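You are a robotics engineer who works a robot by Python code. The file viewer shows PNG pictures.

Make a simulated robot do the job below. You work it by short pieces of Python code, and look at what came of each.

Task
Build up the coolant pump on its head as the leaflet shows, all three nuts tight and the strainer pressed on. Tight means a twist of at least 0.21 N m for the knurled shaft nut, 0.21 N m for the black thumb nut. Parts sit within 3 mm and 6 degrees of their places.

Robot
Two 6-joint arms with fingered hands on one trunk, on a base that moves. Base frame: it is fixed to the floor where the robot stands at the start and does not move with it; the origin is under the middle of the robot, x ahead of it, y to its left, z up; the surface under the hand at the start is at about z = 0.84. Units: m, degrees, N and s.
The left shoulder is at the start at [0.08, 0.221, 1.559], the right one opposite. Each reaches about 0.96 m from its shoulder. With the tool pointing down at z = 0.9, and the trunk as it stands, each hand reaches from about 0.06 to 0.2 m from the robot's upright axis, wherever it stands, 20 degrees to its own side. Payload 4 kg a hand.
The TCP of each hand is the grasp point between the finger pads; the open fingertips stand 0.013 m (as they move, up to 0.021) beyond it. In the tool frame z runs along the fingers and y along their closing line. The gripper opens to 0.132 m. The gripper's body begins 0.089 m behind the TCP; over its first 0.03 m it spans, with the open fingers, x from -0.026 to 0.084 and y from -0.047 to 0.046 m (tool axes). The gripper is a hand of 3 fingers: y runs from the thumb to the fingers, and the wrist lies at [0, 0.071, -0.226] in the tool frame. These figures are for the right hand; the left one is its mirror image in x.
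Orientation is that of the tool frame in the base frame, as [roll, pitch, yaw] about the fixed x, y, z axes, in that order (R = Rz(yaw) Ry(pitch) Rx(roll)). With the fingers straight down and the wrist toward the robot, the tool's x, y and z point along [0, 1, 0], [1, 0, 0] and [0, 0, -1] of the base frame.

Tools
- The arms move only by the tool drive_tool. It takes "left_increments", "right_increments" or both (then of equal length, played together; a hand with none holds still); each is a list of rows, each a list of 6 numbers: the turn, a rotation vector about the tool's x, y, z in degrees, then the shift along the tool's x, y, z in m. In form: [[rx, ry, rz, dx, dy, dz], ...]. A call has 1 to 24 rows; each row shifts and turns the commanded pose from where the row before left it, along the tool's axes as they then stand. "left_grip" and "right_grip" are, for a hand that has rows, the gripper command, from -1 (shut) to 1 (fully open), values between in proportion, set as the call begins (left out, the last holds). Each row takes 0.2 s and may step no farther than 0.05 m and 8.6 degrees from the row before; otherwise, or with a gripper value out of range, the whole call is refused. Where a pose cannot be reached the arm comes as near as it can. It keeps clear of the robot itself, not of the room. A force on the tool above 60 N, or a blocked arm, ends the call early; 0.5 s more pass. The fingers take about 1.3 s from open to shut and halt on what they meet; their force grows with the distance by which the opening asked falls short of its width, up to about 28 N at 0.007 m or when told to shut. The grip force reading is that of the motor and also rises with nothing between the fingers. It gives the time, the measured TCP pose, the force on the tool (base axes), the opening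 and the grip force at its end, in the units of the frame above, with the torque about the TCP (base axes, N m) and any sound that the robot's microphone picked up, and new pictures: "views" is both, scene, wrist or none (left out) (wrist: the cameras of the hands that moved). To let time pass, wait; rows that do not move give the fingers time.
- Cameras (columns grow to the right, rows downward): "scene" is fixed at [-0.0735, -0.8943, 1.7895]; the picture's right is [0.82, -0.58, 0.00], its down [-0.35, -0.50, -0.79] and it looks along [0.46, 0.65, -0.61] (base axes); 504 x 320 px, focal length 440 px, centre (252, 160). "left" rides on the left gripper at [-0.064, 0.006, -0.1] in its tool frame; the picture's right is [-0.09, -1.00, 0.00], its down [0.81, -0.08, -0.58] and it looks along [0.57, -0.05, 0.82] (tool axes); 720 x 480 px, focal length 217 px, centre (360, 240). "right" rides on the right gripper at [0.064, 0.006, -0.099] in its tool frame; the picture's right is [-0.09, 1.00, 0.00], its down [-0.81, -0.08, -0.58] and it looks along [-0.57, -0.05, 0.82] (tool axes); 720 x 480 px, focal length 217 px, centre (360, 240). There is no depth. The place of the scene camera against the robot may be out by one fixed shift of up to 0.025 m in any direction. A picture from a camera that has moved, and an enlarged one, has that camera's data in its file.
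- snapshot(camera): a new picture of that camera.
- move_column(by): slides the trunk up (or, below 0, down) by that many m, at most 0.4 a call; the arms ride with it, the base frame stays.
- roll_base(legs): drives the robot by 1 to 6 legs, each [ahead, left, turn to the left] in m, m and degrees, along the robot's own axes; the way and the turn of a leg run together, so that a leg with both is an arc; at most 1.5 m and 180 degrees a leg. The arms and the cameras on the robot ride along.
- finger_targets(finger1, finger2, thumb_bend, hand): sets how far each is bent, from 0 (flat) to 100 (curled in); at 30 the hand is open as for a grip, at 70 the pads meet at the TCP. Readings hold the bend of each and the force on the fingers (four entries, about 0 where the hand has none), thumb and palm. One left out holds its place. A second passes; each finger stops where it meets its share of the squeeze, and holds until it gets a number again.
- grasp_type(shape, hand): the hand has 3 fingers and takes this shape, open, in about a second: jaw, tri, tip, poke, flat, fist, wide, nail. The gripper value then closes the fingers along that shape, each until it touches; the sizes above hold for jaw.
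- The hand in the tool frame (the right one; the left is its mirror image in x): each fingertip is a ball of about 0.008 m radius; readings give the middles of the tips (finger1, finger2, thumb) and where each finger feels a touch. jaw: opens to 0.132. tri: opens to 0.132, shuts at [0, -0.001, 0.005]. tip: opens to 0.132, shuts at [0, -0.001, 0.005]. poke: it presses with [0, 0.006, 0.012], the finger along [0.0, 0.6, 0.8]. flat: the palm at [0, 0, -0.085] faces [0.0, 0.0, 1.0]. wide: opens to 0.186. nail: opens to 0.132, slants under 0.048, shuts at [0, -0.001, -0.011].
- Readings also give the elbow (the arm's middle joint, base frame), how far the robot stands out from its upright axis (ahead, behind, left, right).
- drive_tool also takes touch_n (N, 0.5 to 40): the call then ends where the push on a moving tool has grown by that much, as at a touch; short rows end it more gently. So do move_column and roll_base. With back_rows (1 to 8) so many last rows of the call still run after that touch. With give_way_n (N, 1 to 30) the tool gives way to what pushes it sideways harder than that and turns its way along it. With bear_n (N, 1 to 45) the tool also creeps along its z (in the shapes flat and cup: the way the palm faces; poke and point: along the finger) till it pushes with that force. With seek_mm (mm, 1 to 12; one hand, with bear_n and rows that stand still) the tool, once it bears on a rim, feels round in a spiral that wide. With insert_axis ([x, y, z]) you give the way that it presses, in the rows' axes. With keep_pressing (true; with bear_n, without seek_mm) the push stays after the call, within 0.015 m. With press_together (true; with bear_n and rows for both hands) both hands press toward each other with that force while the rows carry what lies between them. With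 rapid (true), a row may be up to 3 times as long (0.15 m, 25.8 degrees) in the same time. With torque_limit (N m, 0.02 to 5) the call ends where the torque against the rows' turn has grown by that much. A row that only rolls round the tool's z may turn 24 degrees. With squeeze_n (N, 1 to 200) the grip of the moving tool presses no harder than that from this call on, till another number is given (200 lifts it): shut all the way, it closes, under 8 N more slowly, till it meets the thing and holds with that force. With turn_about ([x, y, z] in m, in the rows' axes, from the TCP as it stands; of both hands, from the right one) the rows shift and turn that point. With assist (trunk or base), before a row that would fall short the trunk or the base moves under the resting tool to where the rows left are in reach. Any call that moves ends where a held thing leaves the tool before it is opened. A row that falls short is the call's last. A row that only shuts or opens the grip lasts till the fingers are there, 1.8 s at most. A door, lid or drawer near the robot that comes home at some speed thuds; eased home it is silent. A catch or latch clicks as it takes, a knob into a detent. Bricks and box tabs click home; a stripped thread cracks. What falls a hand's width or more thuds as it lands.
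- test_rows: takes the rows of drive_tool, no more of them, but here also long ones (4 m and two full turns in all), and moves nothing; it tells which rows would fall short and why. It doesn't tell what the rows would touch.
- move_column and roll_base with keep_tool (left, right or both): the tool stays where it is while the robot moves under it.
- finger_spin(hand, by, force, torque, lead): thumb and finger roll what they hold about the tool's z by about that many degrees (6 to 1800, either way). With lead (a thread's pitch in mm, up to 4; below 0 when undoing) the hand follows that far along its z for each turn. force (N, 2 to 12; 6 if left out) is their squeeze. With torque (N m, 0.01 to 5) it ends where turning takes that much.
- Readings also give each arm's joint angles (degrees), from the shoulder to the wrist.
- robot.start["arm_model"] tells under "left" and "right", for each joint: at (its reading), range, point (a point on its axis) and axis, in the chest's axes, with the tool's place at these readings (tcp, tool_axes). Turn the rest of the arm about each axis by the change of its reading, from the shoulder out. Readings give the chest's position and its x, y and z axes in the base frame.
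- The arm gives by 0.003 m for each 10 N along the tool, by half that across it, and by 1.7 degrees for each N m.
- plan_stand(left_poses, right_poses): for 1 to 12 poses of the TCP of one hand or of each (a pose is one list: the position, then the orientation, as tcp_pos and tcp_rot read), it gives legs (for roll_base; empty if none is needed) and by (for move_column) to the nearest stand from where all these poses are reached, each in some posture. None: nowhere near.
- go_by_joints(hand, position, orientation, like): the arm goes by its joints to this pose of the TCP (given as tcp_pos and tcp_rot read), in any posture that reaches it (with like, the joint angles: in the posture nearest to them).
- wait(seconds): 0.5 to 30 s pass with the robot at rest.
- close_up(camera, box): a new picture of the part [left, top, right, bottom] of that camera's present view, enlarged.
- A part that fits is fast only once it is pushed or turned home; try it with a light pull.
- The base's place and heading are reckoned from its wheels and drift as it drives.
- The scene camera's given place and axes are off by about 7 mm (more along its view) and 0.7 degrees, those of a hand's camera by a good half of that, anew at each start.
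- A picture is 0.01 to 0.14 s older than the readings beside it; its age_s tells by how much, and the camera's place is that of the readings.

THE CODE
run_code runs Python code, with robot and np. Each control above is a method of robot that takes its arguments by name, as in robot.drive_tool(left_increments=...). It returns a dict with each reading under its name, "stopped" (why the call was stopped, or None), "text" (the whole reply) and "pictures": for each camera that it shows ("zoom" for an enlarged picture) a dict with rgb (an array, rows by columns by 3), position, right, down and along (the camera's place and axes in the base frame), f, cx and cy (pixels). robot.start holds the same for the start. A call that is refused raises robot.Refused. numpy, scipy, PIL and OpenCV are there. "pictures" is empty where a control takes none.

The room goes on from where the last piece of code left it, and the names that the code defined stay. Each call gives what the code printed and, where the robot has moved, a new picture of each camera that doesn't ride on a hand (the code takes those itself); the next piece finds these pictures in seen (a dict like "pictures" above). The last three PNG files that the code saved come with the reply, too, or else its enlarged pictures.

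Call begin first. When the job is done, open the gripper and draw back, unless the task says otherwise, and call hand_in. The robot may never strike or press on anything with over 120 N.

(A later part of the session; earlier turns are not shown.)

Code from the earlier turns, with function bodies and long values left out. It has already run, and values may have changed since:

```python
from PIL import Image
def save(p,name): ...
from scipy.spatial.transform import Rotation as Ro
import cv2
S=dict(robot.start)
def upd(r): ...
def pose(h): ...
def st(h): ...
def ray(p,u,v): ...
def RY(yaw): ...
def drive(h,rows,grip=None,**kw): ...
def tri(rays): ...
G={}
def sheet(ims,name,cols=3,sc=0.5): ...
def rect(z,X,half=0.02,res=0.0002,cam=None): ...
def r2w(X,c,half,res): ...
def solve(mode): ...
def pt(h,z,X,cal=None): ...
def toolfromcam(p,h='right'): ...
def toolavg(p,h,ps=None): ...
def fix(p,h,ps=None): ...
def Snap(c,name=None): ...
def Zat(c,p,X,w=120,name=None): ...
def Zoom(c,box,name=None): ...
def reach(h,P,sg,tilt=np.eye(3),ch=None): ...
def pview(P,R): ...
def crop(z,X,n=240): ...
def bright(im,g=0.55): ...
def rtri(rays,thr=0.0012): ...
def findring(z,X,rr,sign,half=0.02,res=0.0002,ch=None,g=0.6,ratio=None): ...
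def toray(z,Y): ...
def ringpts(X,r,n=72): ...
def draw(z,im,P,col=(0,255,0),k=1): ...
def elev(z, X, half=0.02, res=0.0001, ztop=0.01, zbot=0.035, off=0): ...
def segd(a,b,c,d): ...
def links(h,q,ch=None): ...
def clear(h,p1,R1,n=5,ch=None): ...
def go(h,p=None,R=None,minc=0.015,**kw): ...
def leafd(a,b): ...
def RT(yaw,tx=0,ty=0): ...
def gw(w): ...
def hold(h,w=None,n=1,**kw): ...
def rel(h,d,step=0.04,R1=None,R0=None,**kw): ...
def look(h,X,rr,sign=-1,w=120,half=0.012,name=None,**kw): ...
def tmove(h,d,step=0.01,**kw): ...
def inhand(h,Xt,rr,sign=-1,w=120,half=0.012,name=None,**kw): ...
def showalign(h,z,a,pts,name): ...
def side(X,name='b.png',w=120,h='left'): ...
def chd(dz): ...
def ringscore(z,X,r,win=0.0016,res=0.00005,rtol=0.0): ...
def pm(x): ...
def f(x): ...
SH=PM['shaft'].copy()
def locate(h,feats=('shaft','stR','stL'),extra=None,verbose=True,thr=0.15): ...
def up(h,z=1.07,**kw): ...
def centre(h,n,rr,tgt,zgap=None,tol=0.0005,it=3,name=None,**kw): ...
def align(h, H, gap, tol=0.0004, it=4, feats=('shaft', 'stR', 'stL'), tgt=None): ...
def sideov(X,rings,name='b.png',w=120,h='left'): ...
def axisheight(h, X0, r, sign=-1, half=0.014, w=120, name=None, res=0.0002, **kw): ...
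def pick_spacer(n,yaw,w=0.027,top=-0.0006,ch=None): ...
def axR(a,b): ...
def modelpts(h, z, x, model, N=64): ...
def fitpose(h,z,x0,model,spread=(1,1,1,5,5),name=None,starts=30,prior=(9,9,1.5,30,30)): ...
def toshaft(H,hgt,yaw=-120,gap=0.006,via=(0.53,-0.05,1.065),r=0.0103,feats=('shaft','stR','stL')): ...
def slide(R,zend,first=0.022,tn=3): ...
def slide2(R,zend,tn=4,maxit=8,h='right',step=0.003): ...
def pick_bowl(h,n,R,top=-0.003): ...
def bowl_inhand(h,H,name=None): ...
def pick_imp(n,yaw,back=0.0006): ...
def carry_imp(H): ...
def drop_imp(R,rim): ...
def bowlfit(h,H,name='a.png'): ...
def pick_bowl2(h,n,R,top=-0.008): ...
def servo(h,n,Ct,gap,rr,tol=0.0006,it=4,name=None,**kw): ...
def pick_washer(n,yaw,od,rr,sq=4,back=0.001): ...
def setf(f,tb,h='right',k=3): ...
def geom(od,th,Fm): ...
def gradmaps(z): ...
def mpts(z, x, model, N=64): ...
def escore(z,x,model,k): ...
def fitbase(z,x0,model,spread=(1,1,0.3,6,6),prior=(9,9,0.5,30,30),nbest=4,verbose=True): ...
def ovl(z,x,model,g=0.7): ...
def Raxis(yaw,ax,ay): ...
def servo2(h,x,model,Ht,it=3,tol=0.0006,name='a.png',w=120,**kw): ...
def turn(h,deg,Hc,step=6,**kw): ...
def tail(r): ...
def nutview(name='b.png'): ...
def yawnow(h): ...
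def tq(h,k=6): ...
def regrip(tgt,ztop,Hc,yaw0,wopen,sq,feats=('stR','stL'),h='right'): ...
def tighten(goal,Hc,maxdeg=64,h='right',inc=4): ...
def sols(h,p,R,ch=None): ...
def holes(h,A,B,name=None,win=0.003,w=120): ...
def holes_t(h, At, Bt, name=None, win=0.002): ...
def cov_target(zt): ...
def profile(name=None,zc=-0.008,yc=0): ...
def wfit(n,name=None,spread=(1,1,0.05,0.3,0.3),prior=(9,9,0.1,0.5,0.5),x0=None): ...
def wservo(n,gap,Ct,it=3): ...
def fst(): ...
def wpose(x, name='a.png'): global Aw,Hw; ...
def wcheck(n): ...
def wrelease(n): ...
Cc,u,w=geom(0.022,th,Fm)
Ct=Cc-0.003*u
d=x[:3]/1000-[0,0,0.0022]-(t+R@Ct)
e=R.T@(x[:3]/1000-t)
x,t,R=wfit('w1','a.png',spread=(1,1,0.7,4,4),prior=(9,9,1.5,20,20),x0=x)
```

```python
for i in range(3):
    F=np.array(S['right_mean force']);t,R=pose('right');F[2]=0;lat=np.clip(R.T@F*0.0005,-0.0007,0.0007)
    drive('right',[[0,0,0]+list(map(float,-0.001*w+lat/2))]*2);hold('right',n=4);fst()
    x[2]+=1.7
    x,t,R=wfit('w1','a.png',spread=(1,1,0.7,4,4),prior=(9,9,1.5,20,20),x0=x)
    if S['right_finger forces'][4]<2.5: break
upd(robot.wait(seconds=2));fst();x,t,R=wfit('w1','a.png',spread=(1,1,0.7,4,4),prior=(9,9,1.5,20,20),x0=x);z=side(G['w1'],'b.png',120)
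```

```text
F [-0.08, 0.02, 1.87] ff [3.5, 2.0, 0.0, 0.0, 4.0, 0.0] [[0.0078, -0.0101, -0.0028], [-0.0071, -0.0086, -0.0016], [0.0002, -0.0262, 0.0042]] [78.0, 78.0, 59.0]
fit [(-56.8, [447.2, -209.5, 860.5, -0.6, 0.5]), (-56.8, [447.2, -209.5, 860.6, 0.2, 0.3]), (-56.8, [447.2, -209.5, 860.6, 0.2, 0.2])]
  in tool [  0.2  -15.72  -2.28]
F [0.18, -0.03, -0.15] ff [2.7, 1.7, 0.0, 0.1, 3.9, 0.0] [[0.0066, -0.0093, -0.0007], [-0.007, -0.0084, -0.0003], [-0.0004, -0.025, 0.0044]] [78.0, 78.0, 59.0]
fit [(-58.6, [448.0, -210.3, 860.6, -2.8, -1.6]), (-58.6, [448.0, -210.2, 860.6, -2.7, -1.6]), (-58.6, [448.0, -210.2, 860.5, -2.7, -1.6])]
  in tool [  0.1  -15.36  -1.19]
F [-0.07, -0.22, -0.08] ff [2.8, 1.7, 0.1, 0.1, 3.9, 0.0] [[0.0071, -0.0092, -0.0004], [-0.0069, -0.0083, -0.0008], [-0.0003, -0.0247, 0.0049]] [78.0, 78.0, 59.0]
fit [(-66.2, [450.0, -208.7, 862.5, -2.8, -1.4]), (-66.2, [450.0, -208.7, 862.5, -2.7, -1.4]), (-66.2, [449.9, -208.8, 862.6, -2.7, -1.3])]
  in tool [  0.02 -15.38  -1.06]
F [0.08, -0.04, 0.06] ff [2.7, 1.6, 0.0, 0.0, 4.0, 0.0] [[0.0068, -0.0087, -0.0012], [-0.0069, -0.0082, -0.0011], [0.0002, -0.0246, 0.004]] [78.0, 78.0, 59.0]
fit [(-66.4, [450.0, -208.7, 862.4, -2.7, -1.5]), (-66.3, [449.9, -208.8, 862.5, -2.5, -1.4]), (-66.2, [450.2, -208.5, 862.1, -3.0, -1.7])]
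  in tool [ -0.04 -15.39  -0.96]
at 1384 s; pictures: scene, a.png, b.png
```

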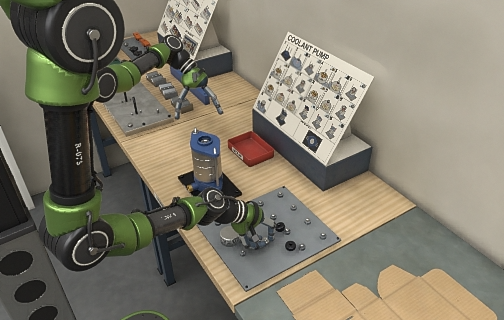

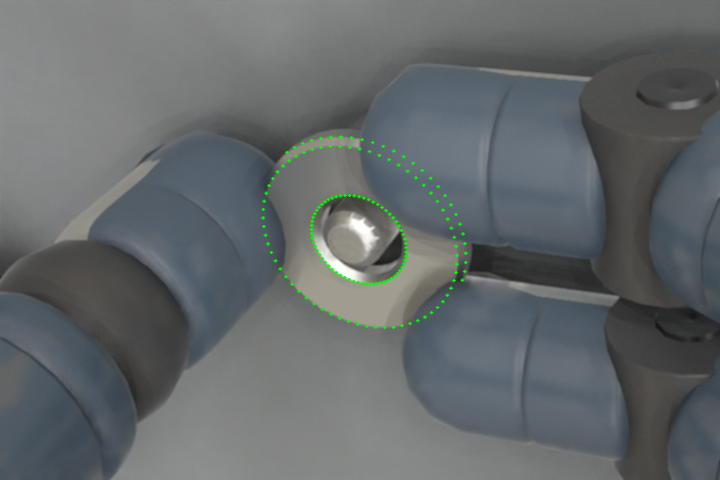

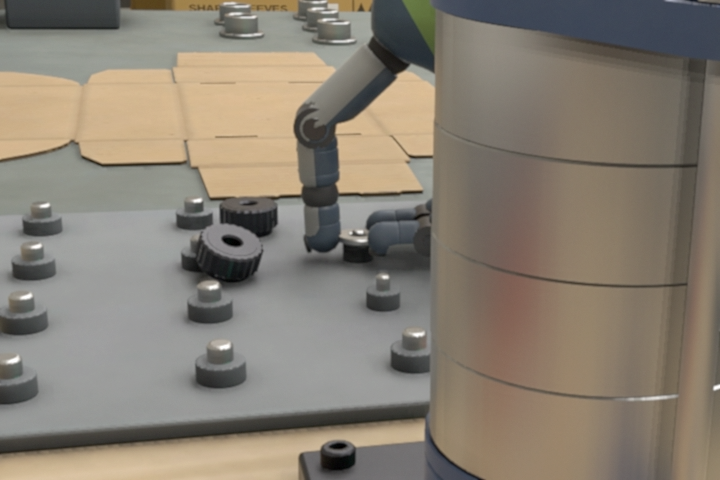

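```python
Hw=R.T@(x[:3]/1000-t);Aw=R.T@(Ro.from_rotvec(np.radians([-x[4],x[3],0])).as_matrix()[:,2])
drive('right',[[0,0,0]+list(map(float,-0.001*w))]*4);hold('right',n=4);fst();x=wpose(x)
upd(robot.wait(seconds=3));fst();x=wpose(x)
rel('right',[0,0,0.025],step=0.005);hold('right',n=3);fst();x=wpose(x);z=side(pose('right')[0],'b.png',120)
```

```text
F [-0.1, -0.07, 0.02] ff [2.7, 1.7, 0.1, 0.0, 3.9, 0.1] [[0.0067, -0.009, -0.0004], [-0.0072, -0.0081, -0.0007], [0.0, -0.0248, 0.0047]] [78.0, 78.0, 59.0]
fit [(-61.1, [449.2, -209.1, 866.2, -2.8, -1.6]), (-61.1, [449.3, -209.1, 866.2, -2.8, -1.6]), (-61.1, [449.2, -209.1, 866.3, -2.8, -1.6])]
  Hw [ -0.06 -15.4   -0.92] tilt about x 16.5 y 2.4
F [0.11, 0.06, 0.02] ff [2.8, 1.7, 0.0, 0.1, 4.0, 0.1] [[0.0067, -0.0085, -0.0016], [-0.0071, -0.0082, -0.001], [0.0, -0.0252, 0.0039]] [78.0, 78.0, 59.0]
fit [(-61.4, [449.3, -209.1, 866.2, -2.8, -1.6]), (-61.4, [449.3, -209.1, 866.2, -2.8, -1.6]), (-61.3, [449.2, -209.1, 866.3, -2.8, -1.5])]
  Hw [ -0.06 -15.4   -0.92] tilt about x 16.5 y 2.4
F [0.11, -0.17, -0.02] ff [5.4, 6.5, 0.0, 0.1, 3.0, 0.1] [[0.0081, -0.0074, 0.0017], [-0.0076, -0.0066, 0.0022], [0.0005, -0.023, 0.0063]] [77.0, 77.0, 61.0]
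fit [(-45.6, [446.7, -208.9, 889.1, -7.9, 1.8]), (-45.6, [446.6, -208.9, 889.1, -7.8, 1.8]), (-23.9, [447.3, -209.8, 890.2, 1.4, 0.5])]
  Hw [  0.07 -12.88  -0.1 ] tilt about x 10.8 y 0.2
at 1391 s; pictures: scene, a.png, b.png
```

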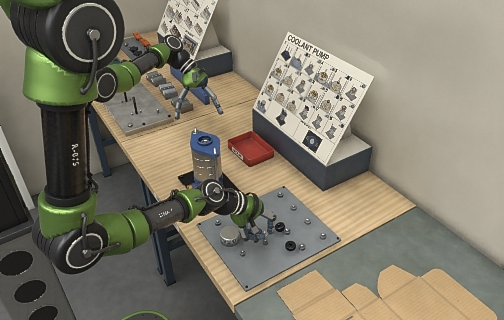

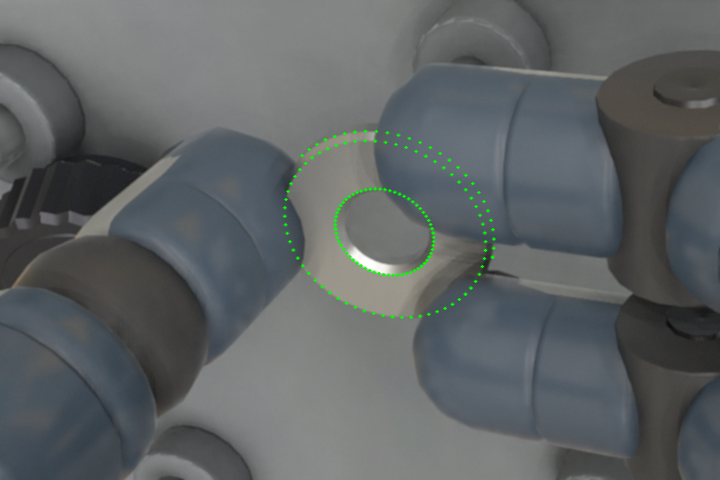

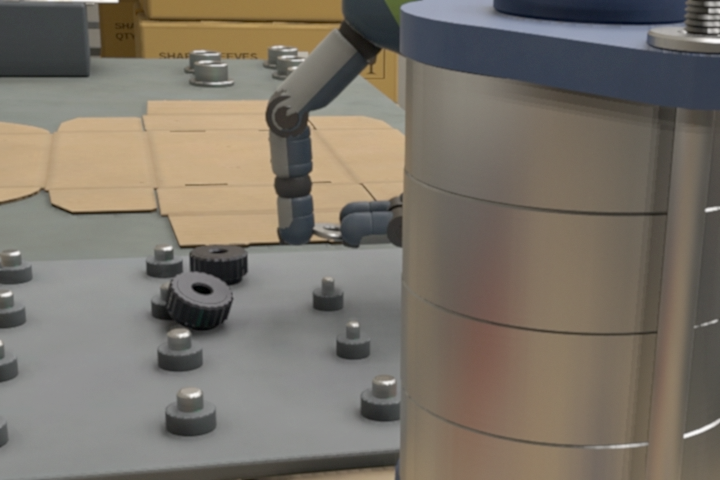

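```python
x=wpose(x)
upd(robot.wait(seconds=4));fst();x=wpose(x)
R=pose('right')[1];rel('right',[0,0,0.006],step=0.003);rel('right',[0,0,-0.006],step=0.003);hold('right',n=3);fst();x=wpose(x)
```

```text
fit [(-46.5, [447.0, -208.7, 888.6, -8.1, 1.4]), (-46.4, [446.8, -208.8, 888.9, -8.0, 1.6]), (-46.4, [446.7, -208.8, 889.0, -7.9, 1.8])]
  Hw [ -0.23 -12.98   0.4 ] tilt about x 10.7 y 0.6
F [0.05, -0.17, -0.11] ff [5.3, 6.5, 0.0, 0.0, 3.0, 0.0] [[0.0083, -0.0067, 0.0023], [-0.0082, -0.0064, 0.0019], [-0.0001, -0.0225, 0.0066]] [77.0, 77.0, 61.0]
fit [(-46.5, [447.0, -208.6, 888.6, -8.1, 1.3]), (-46.5, [447.0, -208.7, 888.7, -8.1, 1.3]), (-46.5, [447.0, -208.6, 888.6, -8.1, 1.3])]
  Hw [ -0.24 -12.97   0.42] tilt about x 10.7 y 0.7
F [0.12, 0.13, 0.15] ff [5.4, 6.5, 0.0, 0.1, 2.9, 0.1] [[0.0072, -0.0078, 0.0022], [-0.0081, -0.0071, 0.0026], [-0.0004, -0.0229, 0.0064]] [77.0, 77.0, 61.0]
fit [(-46.2, [446.1, -208.0, 888.6, -7.9, 1.2]), (-46.2, [446.1, -208.0, 888.7, -7.9, 1.2]), (-46.2, [446.0, -208.0, 888.8, -7.9, 1.4])]
  Hw [ -0.25 -13.01   0.45] tilt about x 10.9 y 0.6
at 1398 s; pictures: scene, a.png
```

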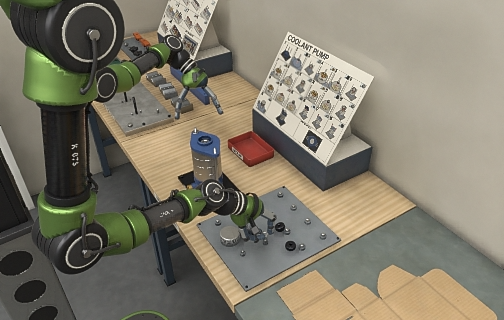

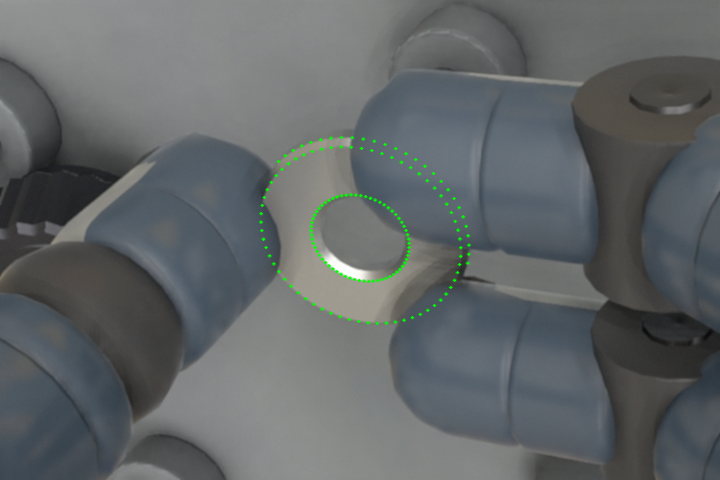

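```python
R1=RT(-105,11);print(sols('right',G['stR']-R1@Hw,R1))
go('right',np.array([0.45,-0.17,1.0])-R1@Hw,R1,step=0.012,ang=3);fst()
go('right',np.array([0.45,-0.06,1.068])-R1@Hw,R1,step=0.012,ang=3)
go('right',G['stR']+[0,0,0.028]-R1@Hw,R1,step=0.012);hold('right',n=3);st('right');fst()
x=wpose(x,'c.png')
t,R=align('right',Hw,0.012,tgt=G['stR'],tol=0.0007,it=3)
p=Snap('right');save(p,'a.png');z=side(G['stR']+[0,0,0.005],'b.png',120)
```

```text
[[-49, 1, 0, 105, -45, -81, -119], [-49, 1, 0, 105, 135, 81, 61]]
F [0.12, 0.13, 0.15] ff [4.7, 6.0, 0.0, 0.1, 3.0, 0.0] [[0.0088, -0.0066, 0.0022], [-0.0085, -0.0071, 0.0025], [0.0001, -0.0232, 0.006]] [77.0, 77.0, 61.0]
right pos [0.4365 0.0398 1.0659] rot [-169.0, 0.0, -105.0] F [0.3, 0.0, -0.3] T [0.04, -0.02, 0.0] w 0.0158 gf 6.6 J [-49.6, 1.2, 0.0, 109.7, -44.8, -84.8, -122.1] stop None
F [0.2, 0.09, -0.12] ff [4.7, 5.6, 0.0, 0.0, 3.0, 0.0] [[0.0085, -0.0076, 0.0023], [-0.0067, -0.0066, 0.0021], [-0.0004, -0.0231, 0.0062]] [77.0, 77.0, 61.0]
fit [(-49.1, [449.1, 37.4, 1067.9, -0.2, -0.9]), (-48.3, [449.1, 37.4, 1068.1, 2.1, -1.1]), (-48.3, [449.1, 37.3, 1068.1, 2.1, -1.1])]
  Hw [ -0.18 -13.04   0.37] tilt about x 11.0 y 0.9
locate [('stL', np.float64(0.2))] corr [ 0.67 -0.29 -0.09] cost 0.9
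  part-target [-0.45  0.61 30.11] tilt [10.55 -2.85]
locate [('shaft', np.float64(0.24)), ('stL', np.float64(0.21))] corr [0.31 0.23 0.69] cost 1.1
  part-target [ 0.67  0.79 11.24] tilt [10.6 -2.8]
locate [('shaft', np.float64(0.24)), ('stL', np.float64(0.21))] corr [ 0.3  -0.62  0.56] cost 1.6
  part-target [ 0.06 -0.79 11.68] tilt [10.64 -2.79]
at 1408 s; pictures: scene, c.png, a.png, b.png
```

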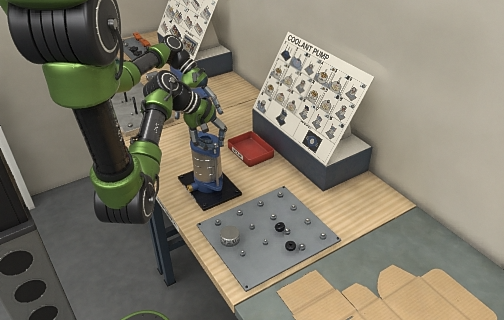

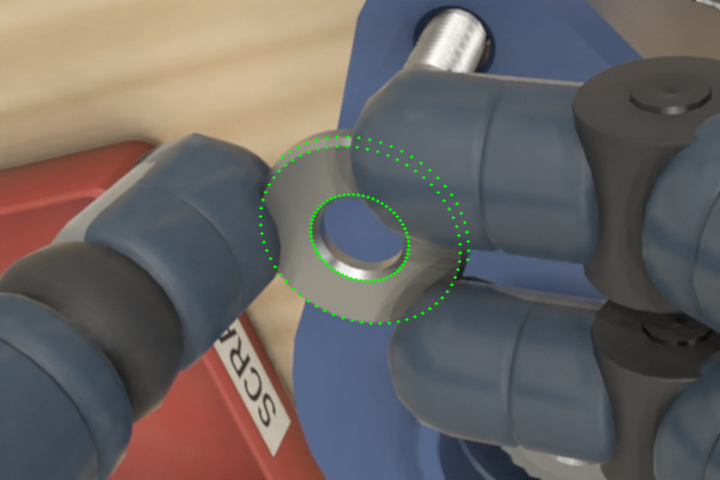

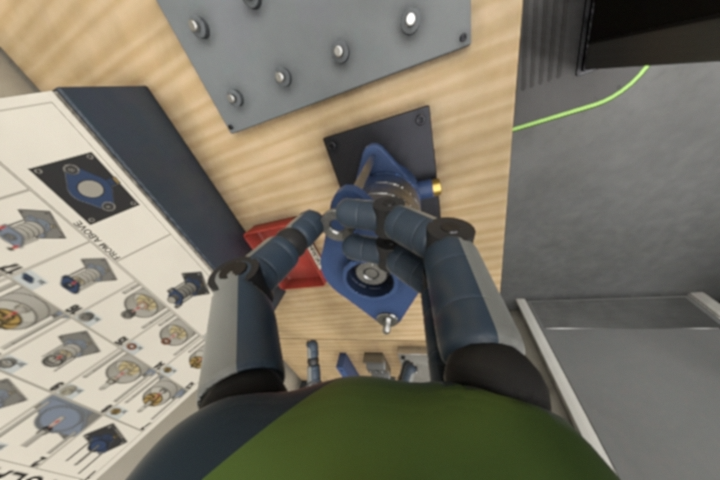

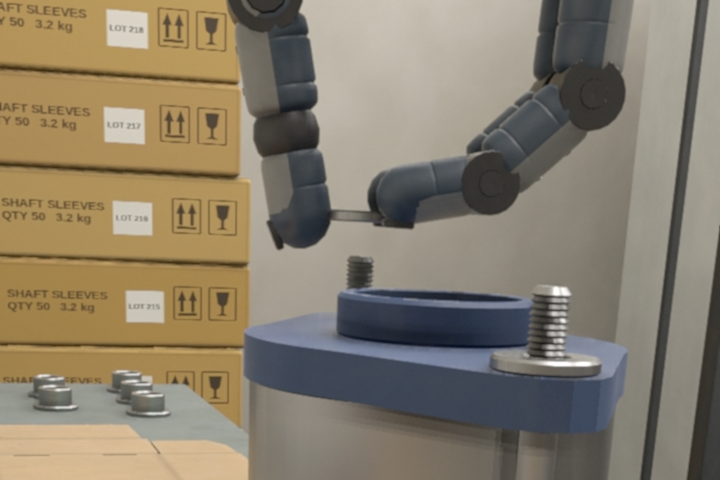

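```python
t,R=align('right',Hw,0.0052,tgt=G['stR'],tol=0.0005,it=3)
wcheck('stR');fst()
```

```text
locate [('shaft', np.float64(0.24)), ('stL', np.float64(0.21))] corr [ 0.39 -0.54  0.47] cost 1.4
  part-target [-0.06 -0.83 11.63] tilt [10.62 -2.8 ]
locate [('shaft', np.float64(0.24)), ('stL', np.float64(0.21))] corr [ 1.42 -0.82 -0.04] cost 3.0
  part-target [0.41 1.58 6.86] tilt [10.55 -2.9 ]
locate [('shaft', np.float64(0.24)), ('stL', np.float64(0.21))] corr [ 0.54 -0.    0.84] cost 1.6
  part-target [-0.15  0.51  3.69] tilt [10.59 -2.77]
locate [('shaft', np.float64(0.24)), ('stL', np.float64(0.21))] corr [ 0.25 -0.31  0.39] cost 0.8
F [0.2, 0.09, -0.12] ff [4.5, 5.6, 0.1, 0.0, 3.0, 0.1] [[0.0083, -0.0076, 0.0018], [-0.007, -0.0075, 0.0015], [0.0001, -0.0225, 0.0063]] [77.0, 77.0, 61.0]
at 1410 s; pictures: scene, a.png, b.png
```

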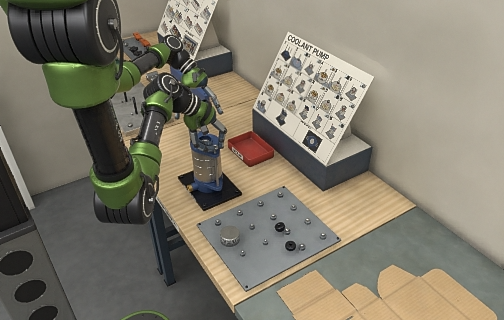

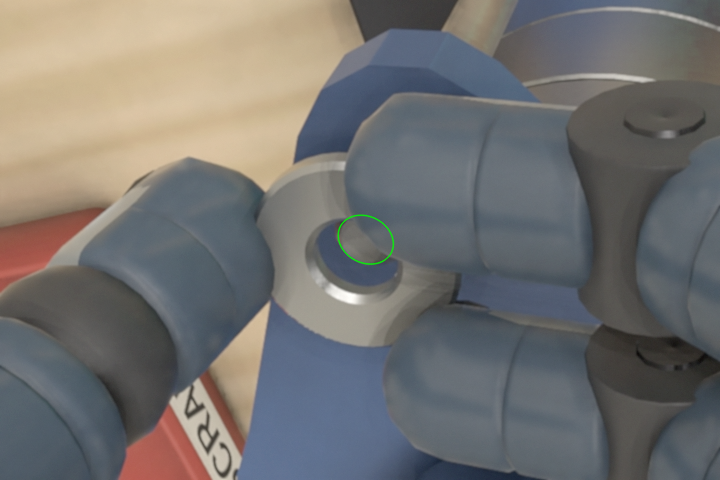

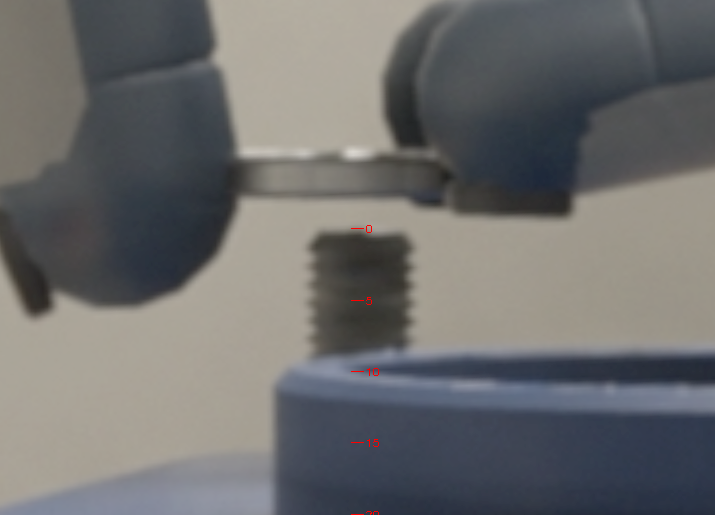

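```python
t,R,_=locate('right');e=t+R@Hw-G['stR'];print(e*1000)
r=rel('right',[-e[0]*0.7,-e[1]*0.7,-0.005],step=0.001,R0=R,touch_n=1.2);hold('right',n=3);st('right');fst()
wcheck('stR')
```

```text
locate [('shaft', np.float64(0.24)), ('stL', np.float64(0.21))] corr [ 0.26 -0.37  0.39] cost 0.8
[-0.2384 -0.3437  4.9605]
!! stopped in row 6 (right hand): the force on the tool changed by as much as was asked; the commanded pose now lies on the row's line, as far along as the tool got
STOPPED stopped in row 6 (right hand): the force on the tool changed by as much as was asked; the commanded pose now lies on the row's line, as far along as the tool got
right pos [0.4372 0.0372 1.0376] rot [-169.0, 0.0, -105.0] F [0.8, 1.4, 0.1] T [0.03, 0.0, 0.05] w 0.0158 gf 6.4 J [-49.3, 0.1, 0.0, 106.2, -45.1, -81.3, -119.0] stop None
F [0.26, 0.89, 0.13] ff [4.3, 5.9, 0.0, 0.1, 3.1, 0.0] [[0.0081, -0.0066, 0.0021], [-0.0082, -0.0068, 0.0022], [0.0002, -0.0233, 0.0058]] [77.0, 77.0, 61.0]
locate [('shaft', np.float64(0.24)), ('stR', np.float64(0.19)), ('stL', np.float64(0.19))] corr [0.29 0.58 0.43] cost 1.3
at 1413 s; pictures: scene, a.png, b.png
```

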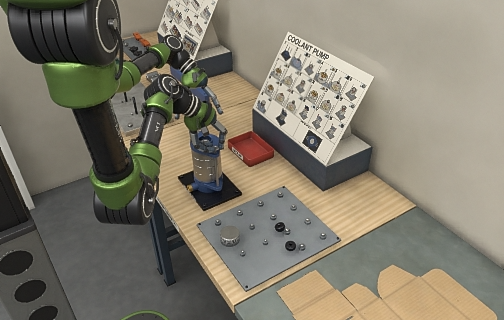

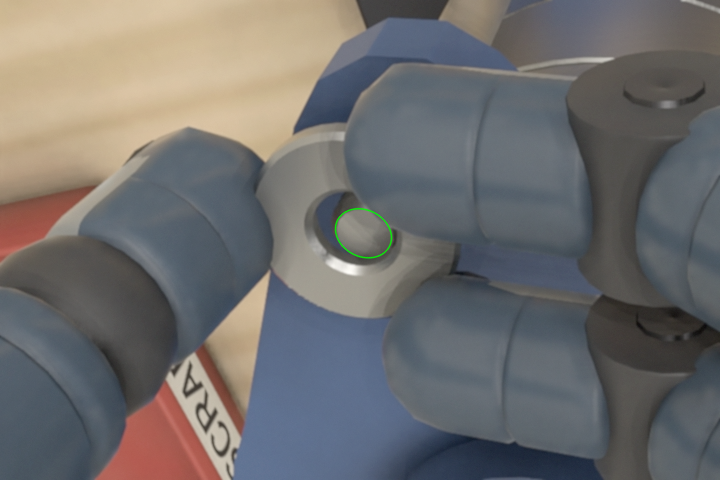

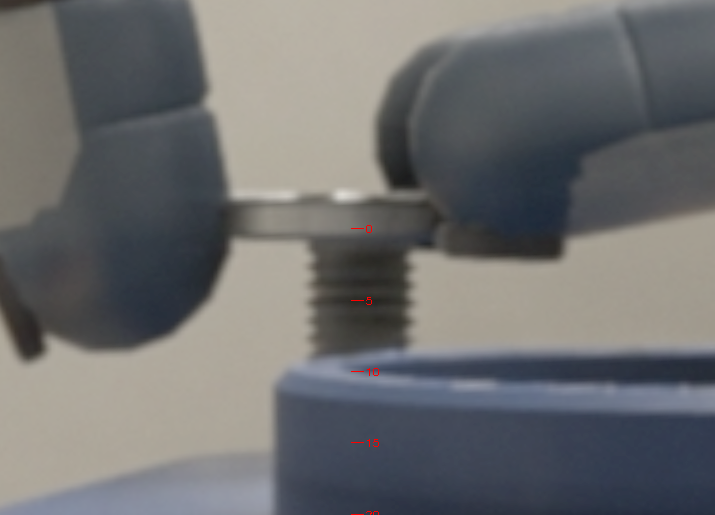

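```python
rel('right',[-0.0006,0.0007,0],R0=R);hold('right',n=3);fst()
r=rel('right',[0,0,-0.004],step=0.001,R0=R,touch_n=1.5);hold('right',n=3);st('right');fst()
wcheck('stR')
```

```text
F [0.53, 0.07, 0.05] ff [4.7, 5.6, 0.1, 0.0, 3.0, 0.0] [[0.0079, -0.0072, 0.0016], [-0.0071, -0.0073, 0.0017], [0.0, -0.0226, 0.006]] [77.0, 77.0, 61.0]
!! stopped in row 4 (right hand): the force on the tool changed by as much as was asked; the commanded pose now lies on the row's line, as far along as the tool got
STOPPED stopped in row 4 (right hand): the force on the tool changed by as much as was asked; the commanded pose now lies on the row's line, as far along as the tool got
right pos [0.4355 0.0392 1.0364] rot [-169.0, 0.0, -105.0] F [0.4, 0.8, -0.4] T [0.01, -0.03, 0.02] w 0.0159 gf 6.1 J [-49.6, 0.1, 0.0, 106.0, -45.2, -81.4, -118.8] stop None
F [0.96, 0.81, 0.7] ff [4.0, 5.7, 0.1, 0.0, 3.2, 0.0] [[0.0079, -0.0083, 0.0023], [-0.007, -0.0066, 0.0016], [-0.0003, -0.0226, 0.0065]] [77.0, 77.0, 61.0]
locate [('shaft', np.float64(0.24)), ('stR', np.float64(0.23)), ('stL', np.float64(0.19))] corr [ 1.15 -0.62  0.98] cost 4.2
at 1416 s; pictures: scene, a.png, b.png
```

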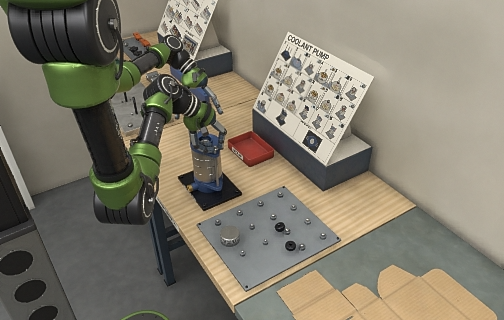

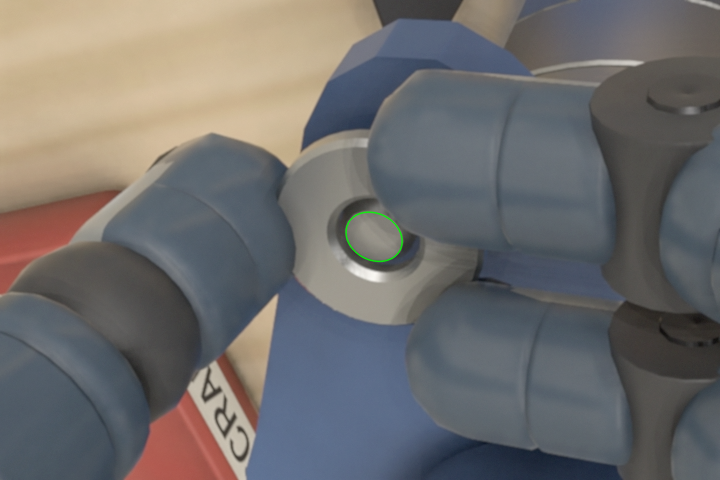

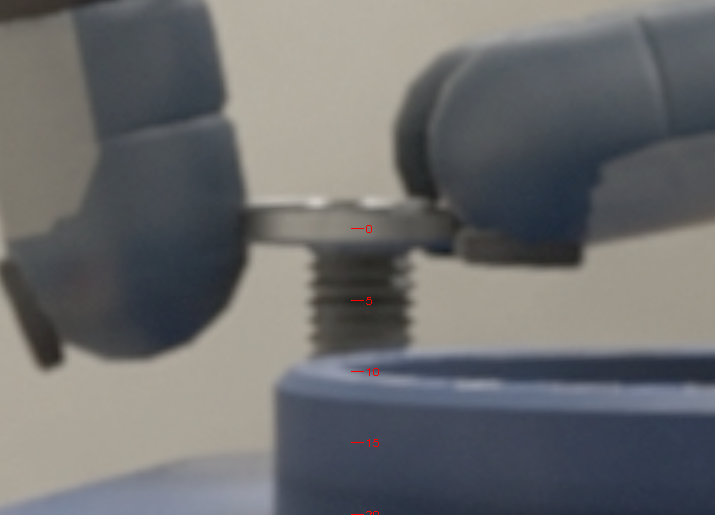

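```python
for i in range(6):
    F=np.array(S['right_mean force']);lat=np.clip(F[:2]*0.0005,-0.0006,0.0006)
    rel('right',[*lat,0],R0=R);rel('right',[0,0,-0.0014],step=0.0007,R0=R);hold('right',n=3);fst();zc=pose('right')[0][2];print(zc)
    if zc<1.0308 or S['right_mean force'][2]>1.8: break
wcheck('stR')
```

```text
F [-0.07, 0.25, -0.28] ff [4.3, 5.7, 0.0, 0.0, 2.9, 0.1] [[0.0075, -0.0078, 0.0016], [-0.0071, -0.0074, 0.0023], [-0.0009, -0.0231, 0.0058]] [77.0, 77.0, 61.0]
1.037
F [0.48, -0.34, 0.13] ff [4.0, 5.8, 0.0, 0.1, 3.2, 0.0] [[0.008, -0.0077, 0.0012], [-0.0083, -0.0071, 0.0014], [0.0002, -0.0229, 0.0056]] [77.0, 77.0, 61.0]
1.0351
F [0.12, -0.02, -0.26] ff [4.3, 5.7, 0.0, 0.1, 2.9, 0.1] [[0.0082, -0.0067, 0.0023], [-0.0069, -0.0067, 0.0025], [-0.0009, -0.0232, 0.0071]] [77.0, 77.0, 61.0]
1.0334
F [0.05, 0.19, -0.09] ff [4.4, 5.7, 0.0, 0.0, 2.9, 0.0] [[0.0081, -0.007, 0.0016], [-0.0066, -0.0069, 0.0016], [-0.0007, -0.0224, 0.0063]] [77.0, 77.0, 61.0]
1.0318
F [-0.26, 0.2, -0.05] ff [4.4, 5.5, 0.1, 0.1, 3.1, 0.0] [[0.0086, -0.0067, 0.002], [-0.0072, -0.0072, 0.002], [0.0005, -0.023, 0.0056]] [77.0, 77.0, 61.0]
1.0287
locate [('shaft', np.float64(0.24)), ('stR', np.float64(0.2)), ('stL', np.float64(0.2))] corr [ 0.3  -0.5   0.38] cost 1.2
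at 1425 s; pictures: scene, a.png, b.png
```

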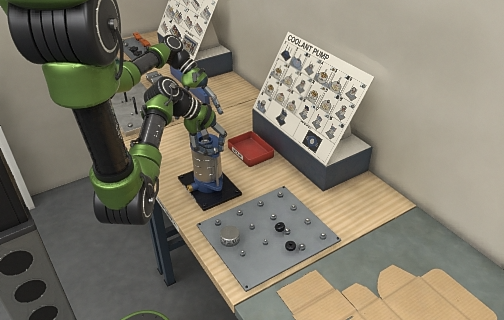

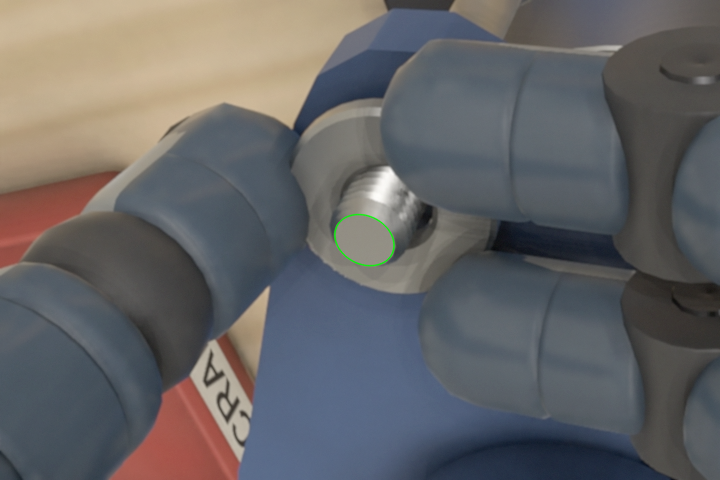

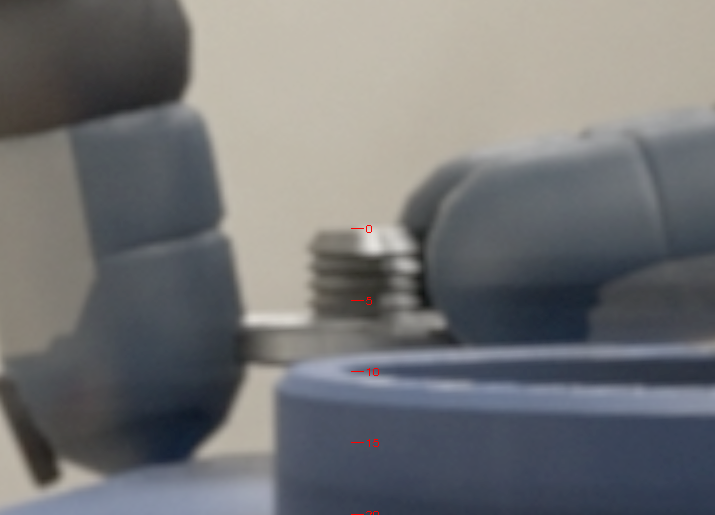

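```python
wrelease('stR')
up('right',1.075)
p=Snap('right');z=Zat('right',p,SH+[0,-0.02,0],330);Image.fromarray(bright(z['rgb'],0.8)).save('b.png')
```

```text
F [0.08, -0.15, -0.25] ff [1.3, 1.8, 0.0, 0.1, 0.0, 0.0] [[0.0073, -0.0078, 0.0019], [-0.0075, -0.0069, 0.0021], None] [77.0, 77.0, 40.0]
!! stopped in row 4 (right hand): the held thing left the tool; the commanded pose is now the measured one
STOPPED stopped in row 4 (right hand): the held thing left the tool; the commanded pose is now the measured one
F [-0.15, 0.13, -0.22] ff [0.1, 0.1, 0.0, 0.0, 0.0, 0.0] [[0.0073, -0.0078, 0.0019], [-0.0075, -0.0069, 0.0021], None] [77.0, 77.0, 47.0]
at 1430 s; pictures: scene, c.png, a.png, b.png
```

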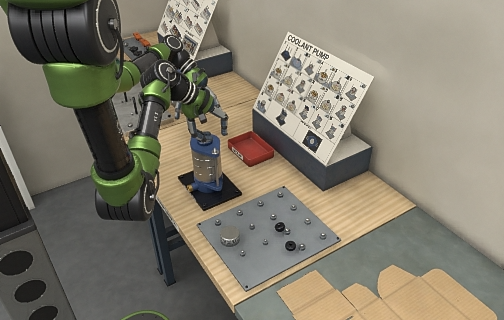

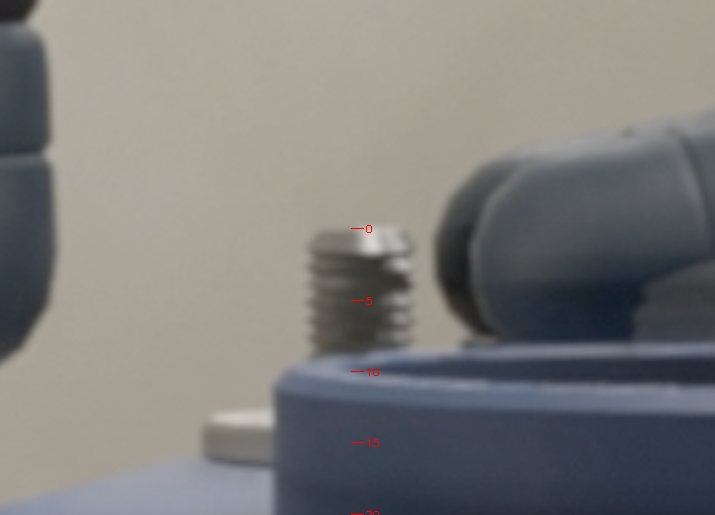

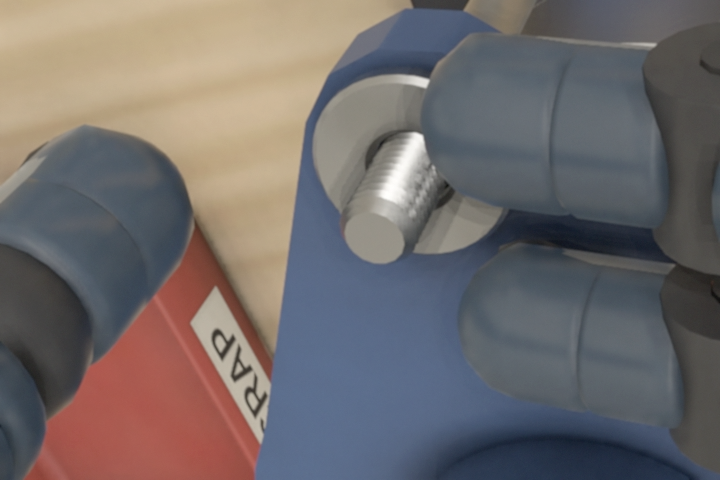

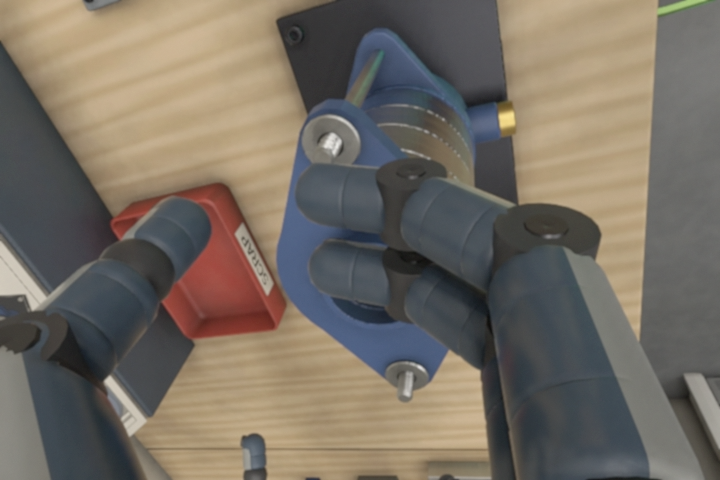

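```python
go('right',[0.47,-0.10,1.07],RY(-108),step=0.03)
upd(robot.grasp_type(shape='tip',hand='right'));hold('right',0.06)
go('right',[0.50,-0.225,0.93],RY(-115));st('right')
p=Snap('right');N1=[Zat('right',p,G['n1'],120)];N2=[Zat('right',p,G['n2'],120)]
hold('right',0.132)
R2=RT(-125,0,-38);P2=[0.455,-0.335,0.905];print(sols('right',P2,R2))
go('right',[0.46,-0.32,0.94],RT(-125,0,-20));go('right',P2,R2);st('right')
p=Snap('right');print(p['position']);N1.append(Zat('right',p,G['n1'],120));N2.append(Zat('right',p,G['n2'],120))
sheet([bright(N1[0]['rgb'],0.55),bright(N2[0]['rgb'],0.55),bright(N1[1]['rgb'],0.55)[::-1,::-1],bright(N2[1]['rgb'],0.55)[::-1,::-1]],'a.png',2,0.9)
```

```text
right pos [ 0.4983 -0.2229  0.9291] rot [179.9, -0.1, -114.9] F [0.4, -1.2, -0.2] T [0.02, 0.03, 0.02] w 0.0605 gf 0.0 J [-4.3, -4.2, 0.0, 95.6, -21.9, -57.2, -144.4] stop None
[[38, -9, 0, 88, -133, 44, -14], [38, -9, 0, 88, 47, -44, 166]]
right hand would fall short: row 2, 3 (row 2: joint 6 at its end (1 is at the shoulder); short by 0.014 m and 6.0 degrees; another posture of the arm reaches the last pose; with assist the robot looks for a place from which the rows are in reach)
right fingertips at the last pose, as now bent (base frame): [[0.391, -0.295, 0.892], [0.401, -0.279, 0.907], [0.518, -0.373, 0.9]]
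Traceback (most recent call last):
  File "code196", line 7, in <module>
    go('right',[0.46,-0.32,0.94],RT(-125,0,-20));go('right',P2,R2);st('right')
                                                 ~~^^^^^^^^^^^^^^^
  File "code33", line 27, in go
    return mv(h,p,R,**kw)
  File "code5", line 22, in mv
    if not ok: print(t); raise RuntimeError('unreachable')
                         ^^^^^^^^^^^^^^^^^^^^^^^^^^^^^^^^^
RuntimeError: unreachable
at 1438 s; pictures: scene, 2947_zoom.png, 2948_zoom.png
```

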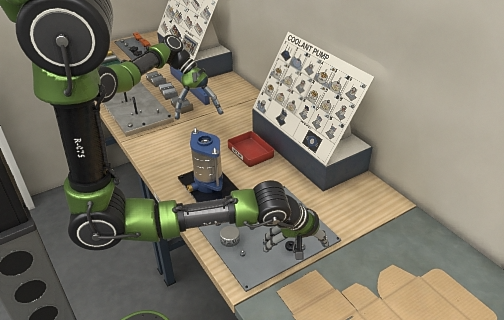

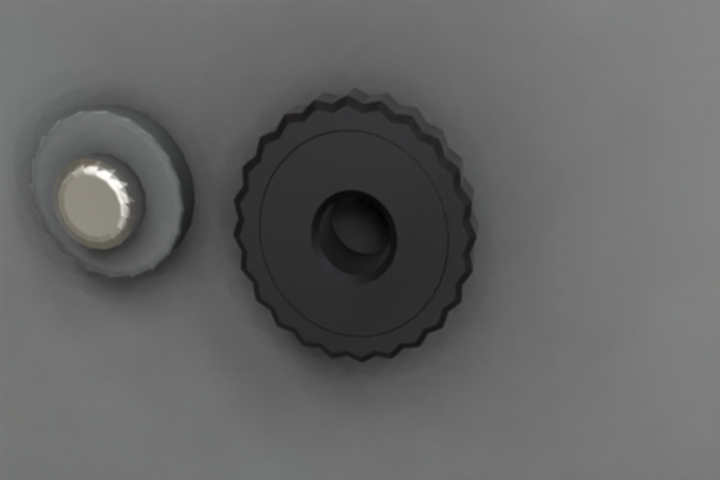

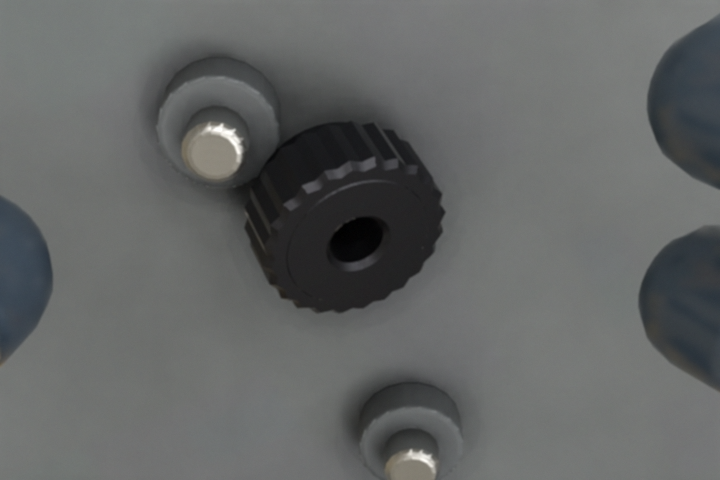

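```python
st('right')
R2=RT(-135,0,-36);P2=[0.445,-0.335,0.905];print(sols('right',P2,R2))
go('right',P2,R2);st('right')
p=Snap('right');print(p['position']);N1=N1[:1]+[Zat('right',p,G['n1'],120)];N2=N2[:1]+[Zat('right',p,G['n2'],120)]
sheet([bright(N1[0]['rgb'],0.55),bright(N2[0]['rgb'],0.55),bright(N1[1]['rgb'],0.55)[::-1,::-1],bright(N2[1]['rgb'],0.55)[::-1,::-1]],'a.png',2,0.9)
```

```text
right pos [ 0.4606 -0.3236  0.9408] rot [179.9, 20.2, -125.2] F [0.0, -0.4, 0.1] T [0.0, 0.02, 0.0] w 0.1311 gf 0.2 J [24.4, -11.7, 0.0, 102.3, 10.9, -47.7, -166.1] stop None
[[35, -14, 0, 93, -145, 36, 2]]
right hand would fall short: row 3 (row 3: joint 6 at its end (1 is at the shoulder); short by 0.009 m and 3.0 degrees; another posture of the arm reaches the last pose; with assist the robot looks for a place from which the rows are in reach)
right fingertips at the last pose, as now bent (base frame): [[0.388, -0.285, 0.893], [0.401, -0.271, 0.907], [0.5, -0.383, 0.9]]
Traceback (most recent call last):
  File "code197", line 3, in <module>
    go('right',P2,R2);st('right')
    ~~^^^^^^^^^^^^^^^
  File "code33", line 27, in go
    return mv(h,p,R,**kw)
  File "code5", line 22, in mv
    if not ok: print(t); raise RuntimeError('unreachable')
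                         ^^^^^^^^^^^^^^^^^^^^^^^^^^^^^^^^^
RuntimeError: unreachable
at 1438 s; pictures: scene
```

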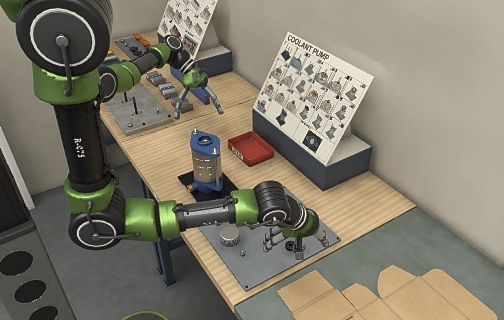

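```python
go('right',[0.455,-0.325,0.895],RT(-128,0,-24));st('right')
p=Snap('right');print(p['position']);N1=N1[:1]+[Zat('right',p,G['n1'],120)];N2=N2[:1]+[Zat('right',p,G['n2'],120)]
sheet([bright(N1[0]['rgb'],0.55),bright(N2[0]['rgb'],0.55),bright(N1[1]['rgb'],0.55)[::-1,::-1],bright(N2[1]['rgb'],0.55)[::-1,::-1]],'a.png',2,0.9)
z=side(G['n2'],None,120);Image.fromarray(cv2.resize(bright(z['rgb'],0.5)[::-1,::-1][140:320,230:500],None,fx=3,fy=3,interpolation=cv2.INTER_CUBIC)).save('b.png')
```

```text
right pos [ 0.4557 -0.3245  0.8948] rot [179.6, 23.7, -128.2] F [-0.1, 0.2, 0.5] T [0.01, -0.01, -0.03] w 0.131 gf 0.1 J [26.7, -11.7, 0.0, 93.6, 16.5, -38.7, -168.7] stop None
[ 0.3854 -0.403   0.9689]
at 1439 s; pictures: scene, a.png, b.png
```

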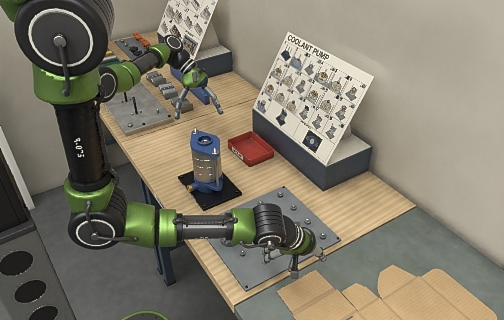

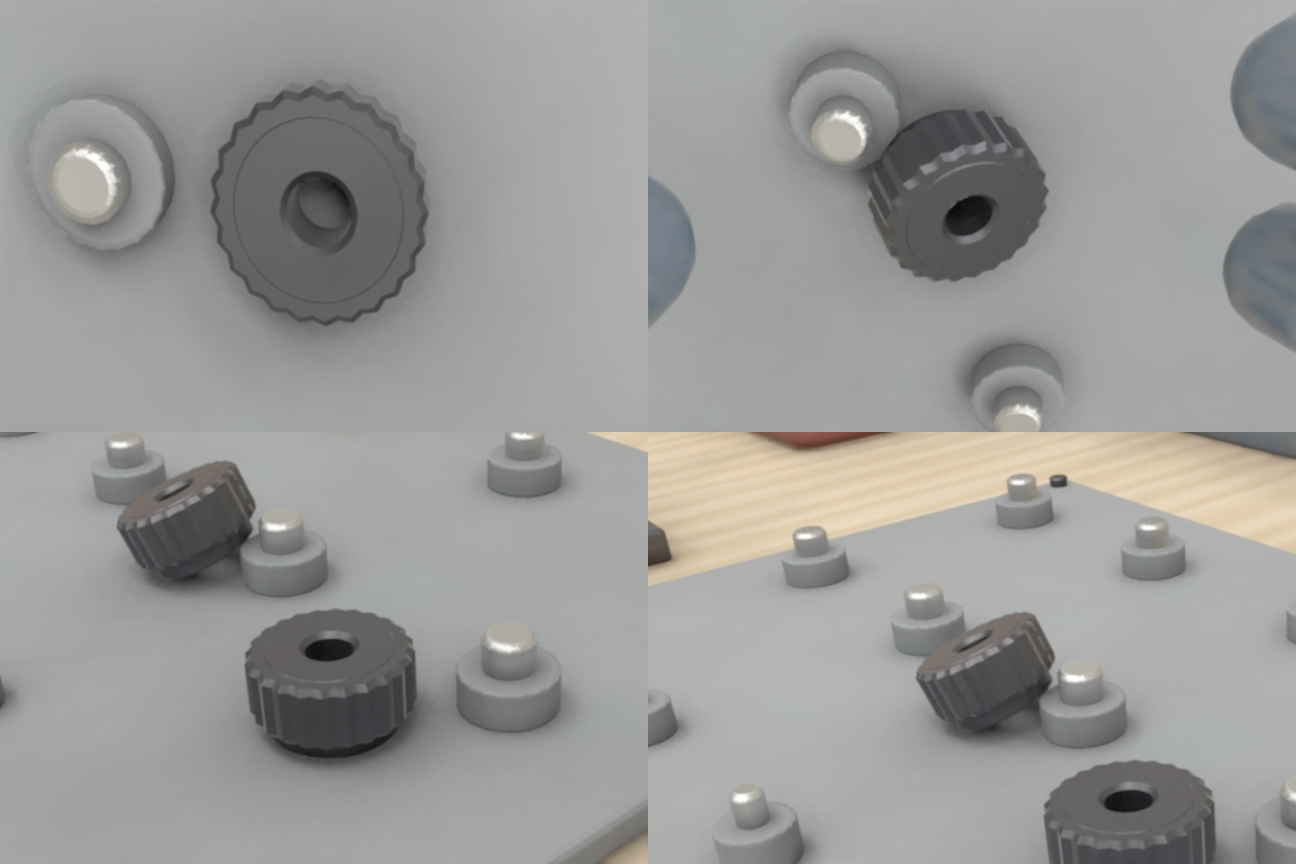

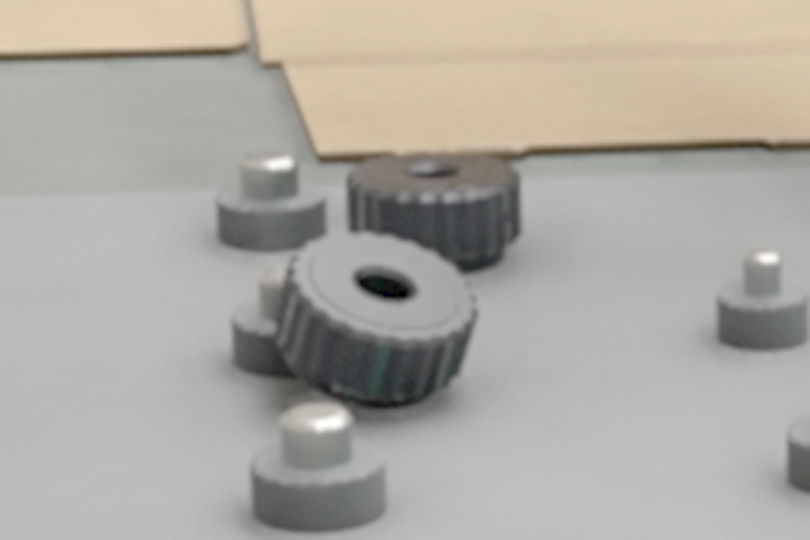

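```python
X1,e=tri([ray(N1[0],354,236),ray(N1[1],720-331/0.9,480-(646-432)/0.9)]);print(X1,e)
X2,e=tri([ray(N2[0],357,243),ray(N2[1],720-(976-648)/0.9,480-(641-432)/0.9)]);print(X2,e)
for r0,rt in((0.0052,0.0006),(0.0118,0.001)):
    Y,r,s_,im=ringscore(N1[0],X1,r0,win=0.001,res=0.00008,rtol=rt);print(Y,r,s_)
im=bright(rect(N1[0],X1,0.018,0.00006),0.5).copy();n=im.shape[0]
for rr in(0.0052,0.0118,0.015): cv2.circle(im,(n//2,n//2),int(rr/0.00006),(0,255,0),1)
Image.fromarray(im).save('b.png')
Image.fromarray(elev(N1[1],X1,half=0.022,res=0.00007,ztop=0.01,zbot=0.03)).save('a.png')
```

```text
[ 0.495  -0.2655  0.8659] [0.00018500398296819614, 0.00018500398296824417]
[ 0.5129 -0.193   0.8691] [0.0001825680839850667, 0.00018256808398488914]
[ 0.4943 -0.2655  0.8659] 0.0046 0.2155206709730741
[ 0.4949 -0.2653  0.8659] 0.011599999999999996 0.20101247347971424
at 1439 s; pictures: b.png, a.png
```

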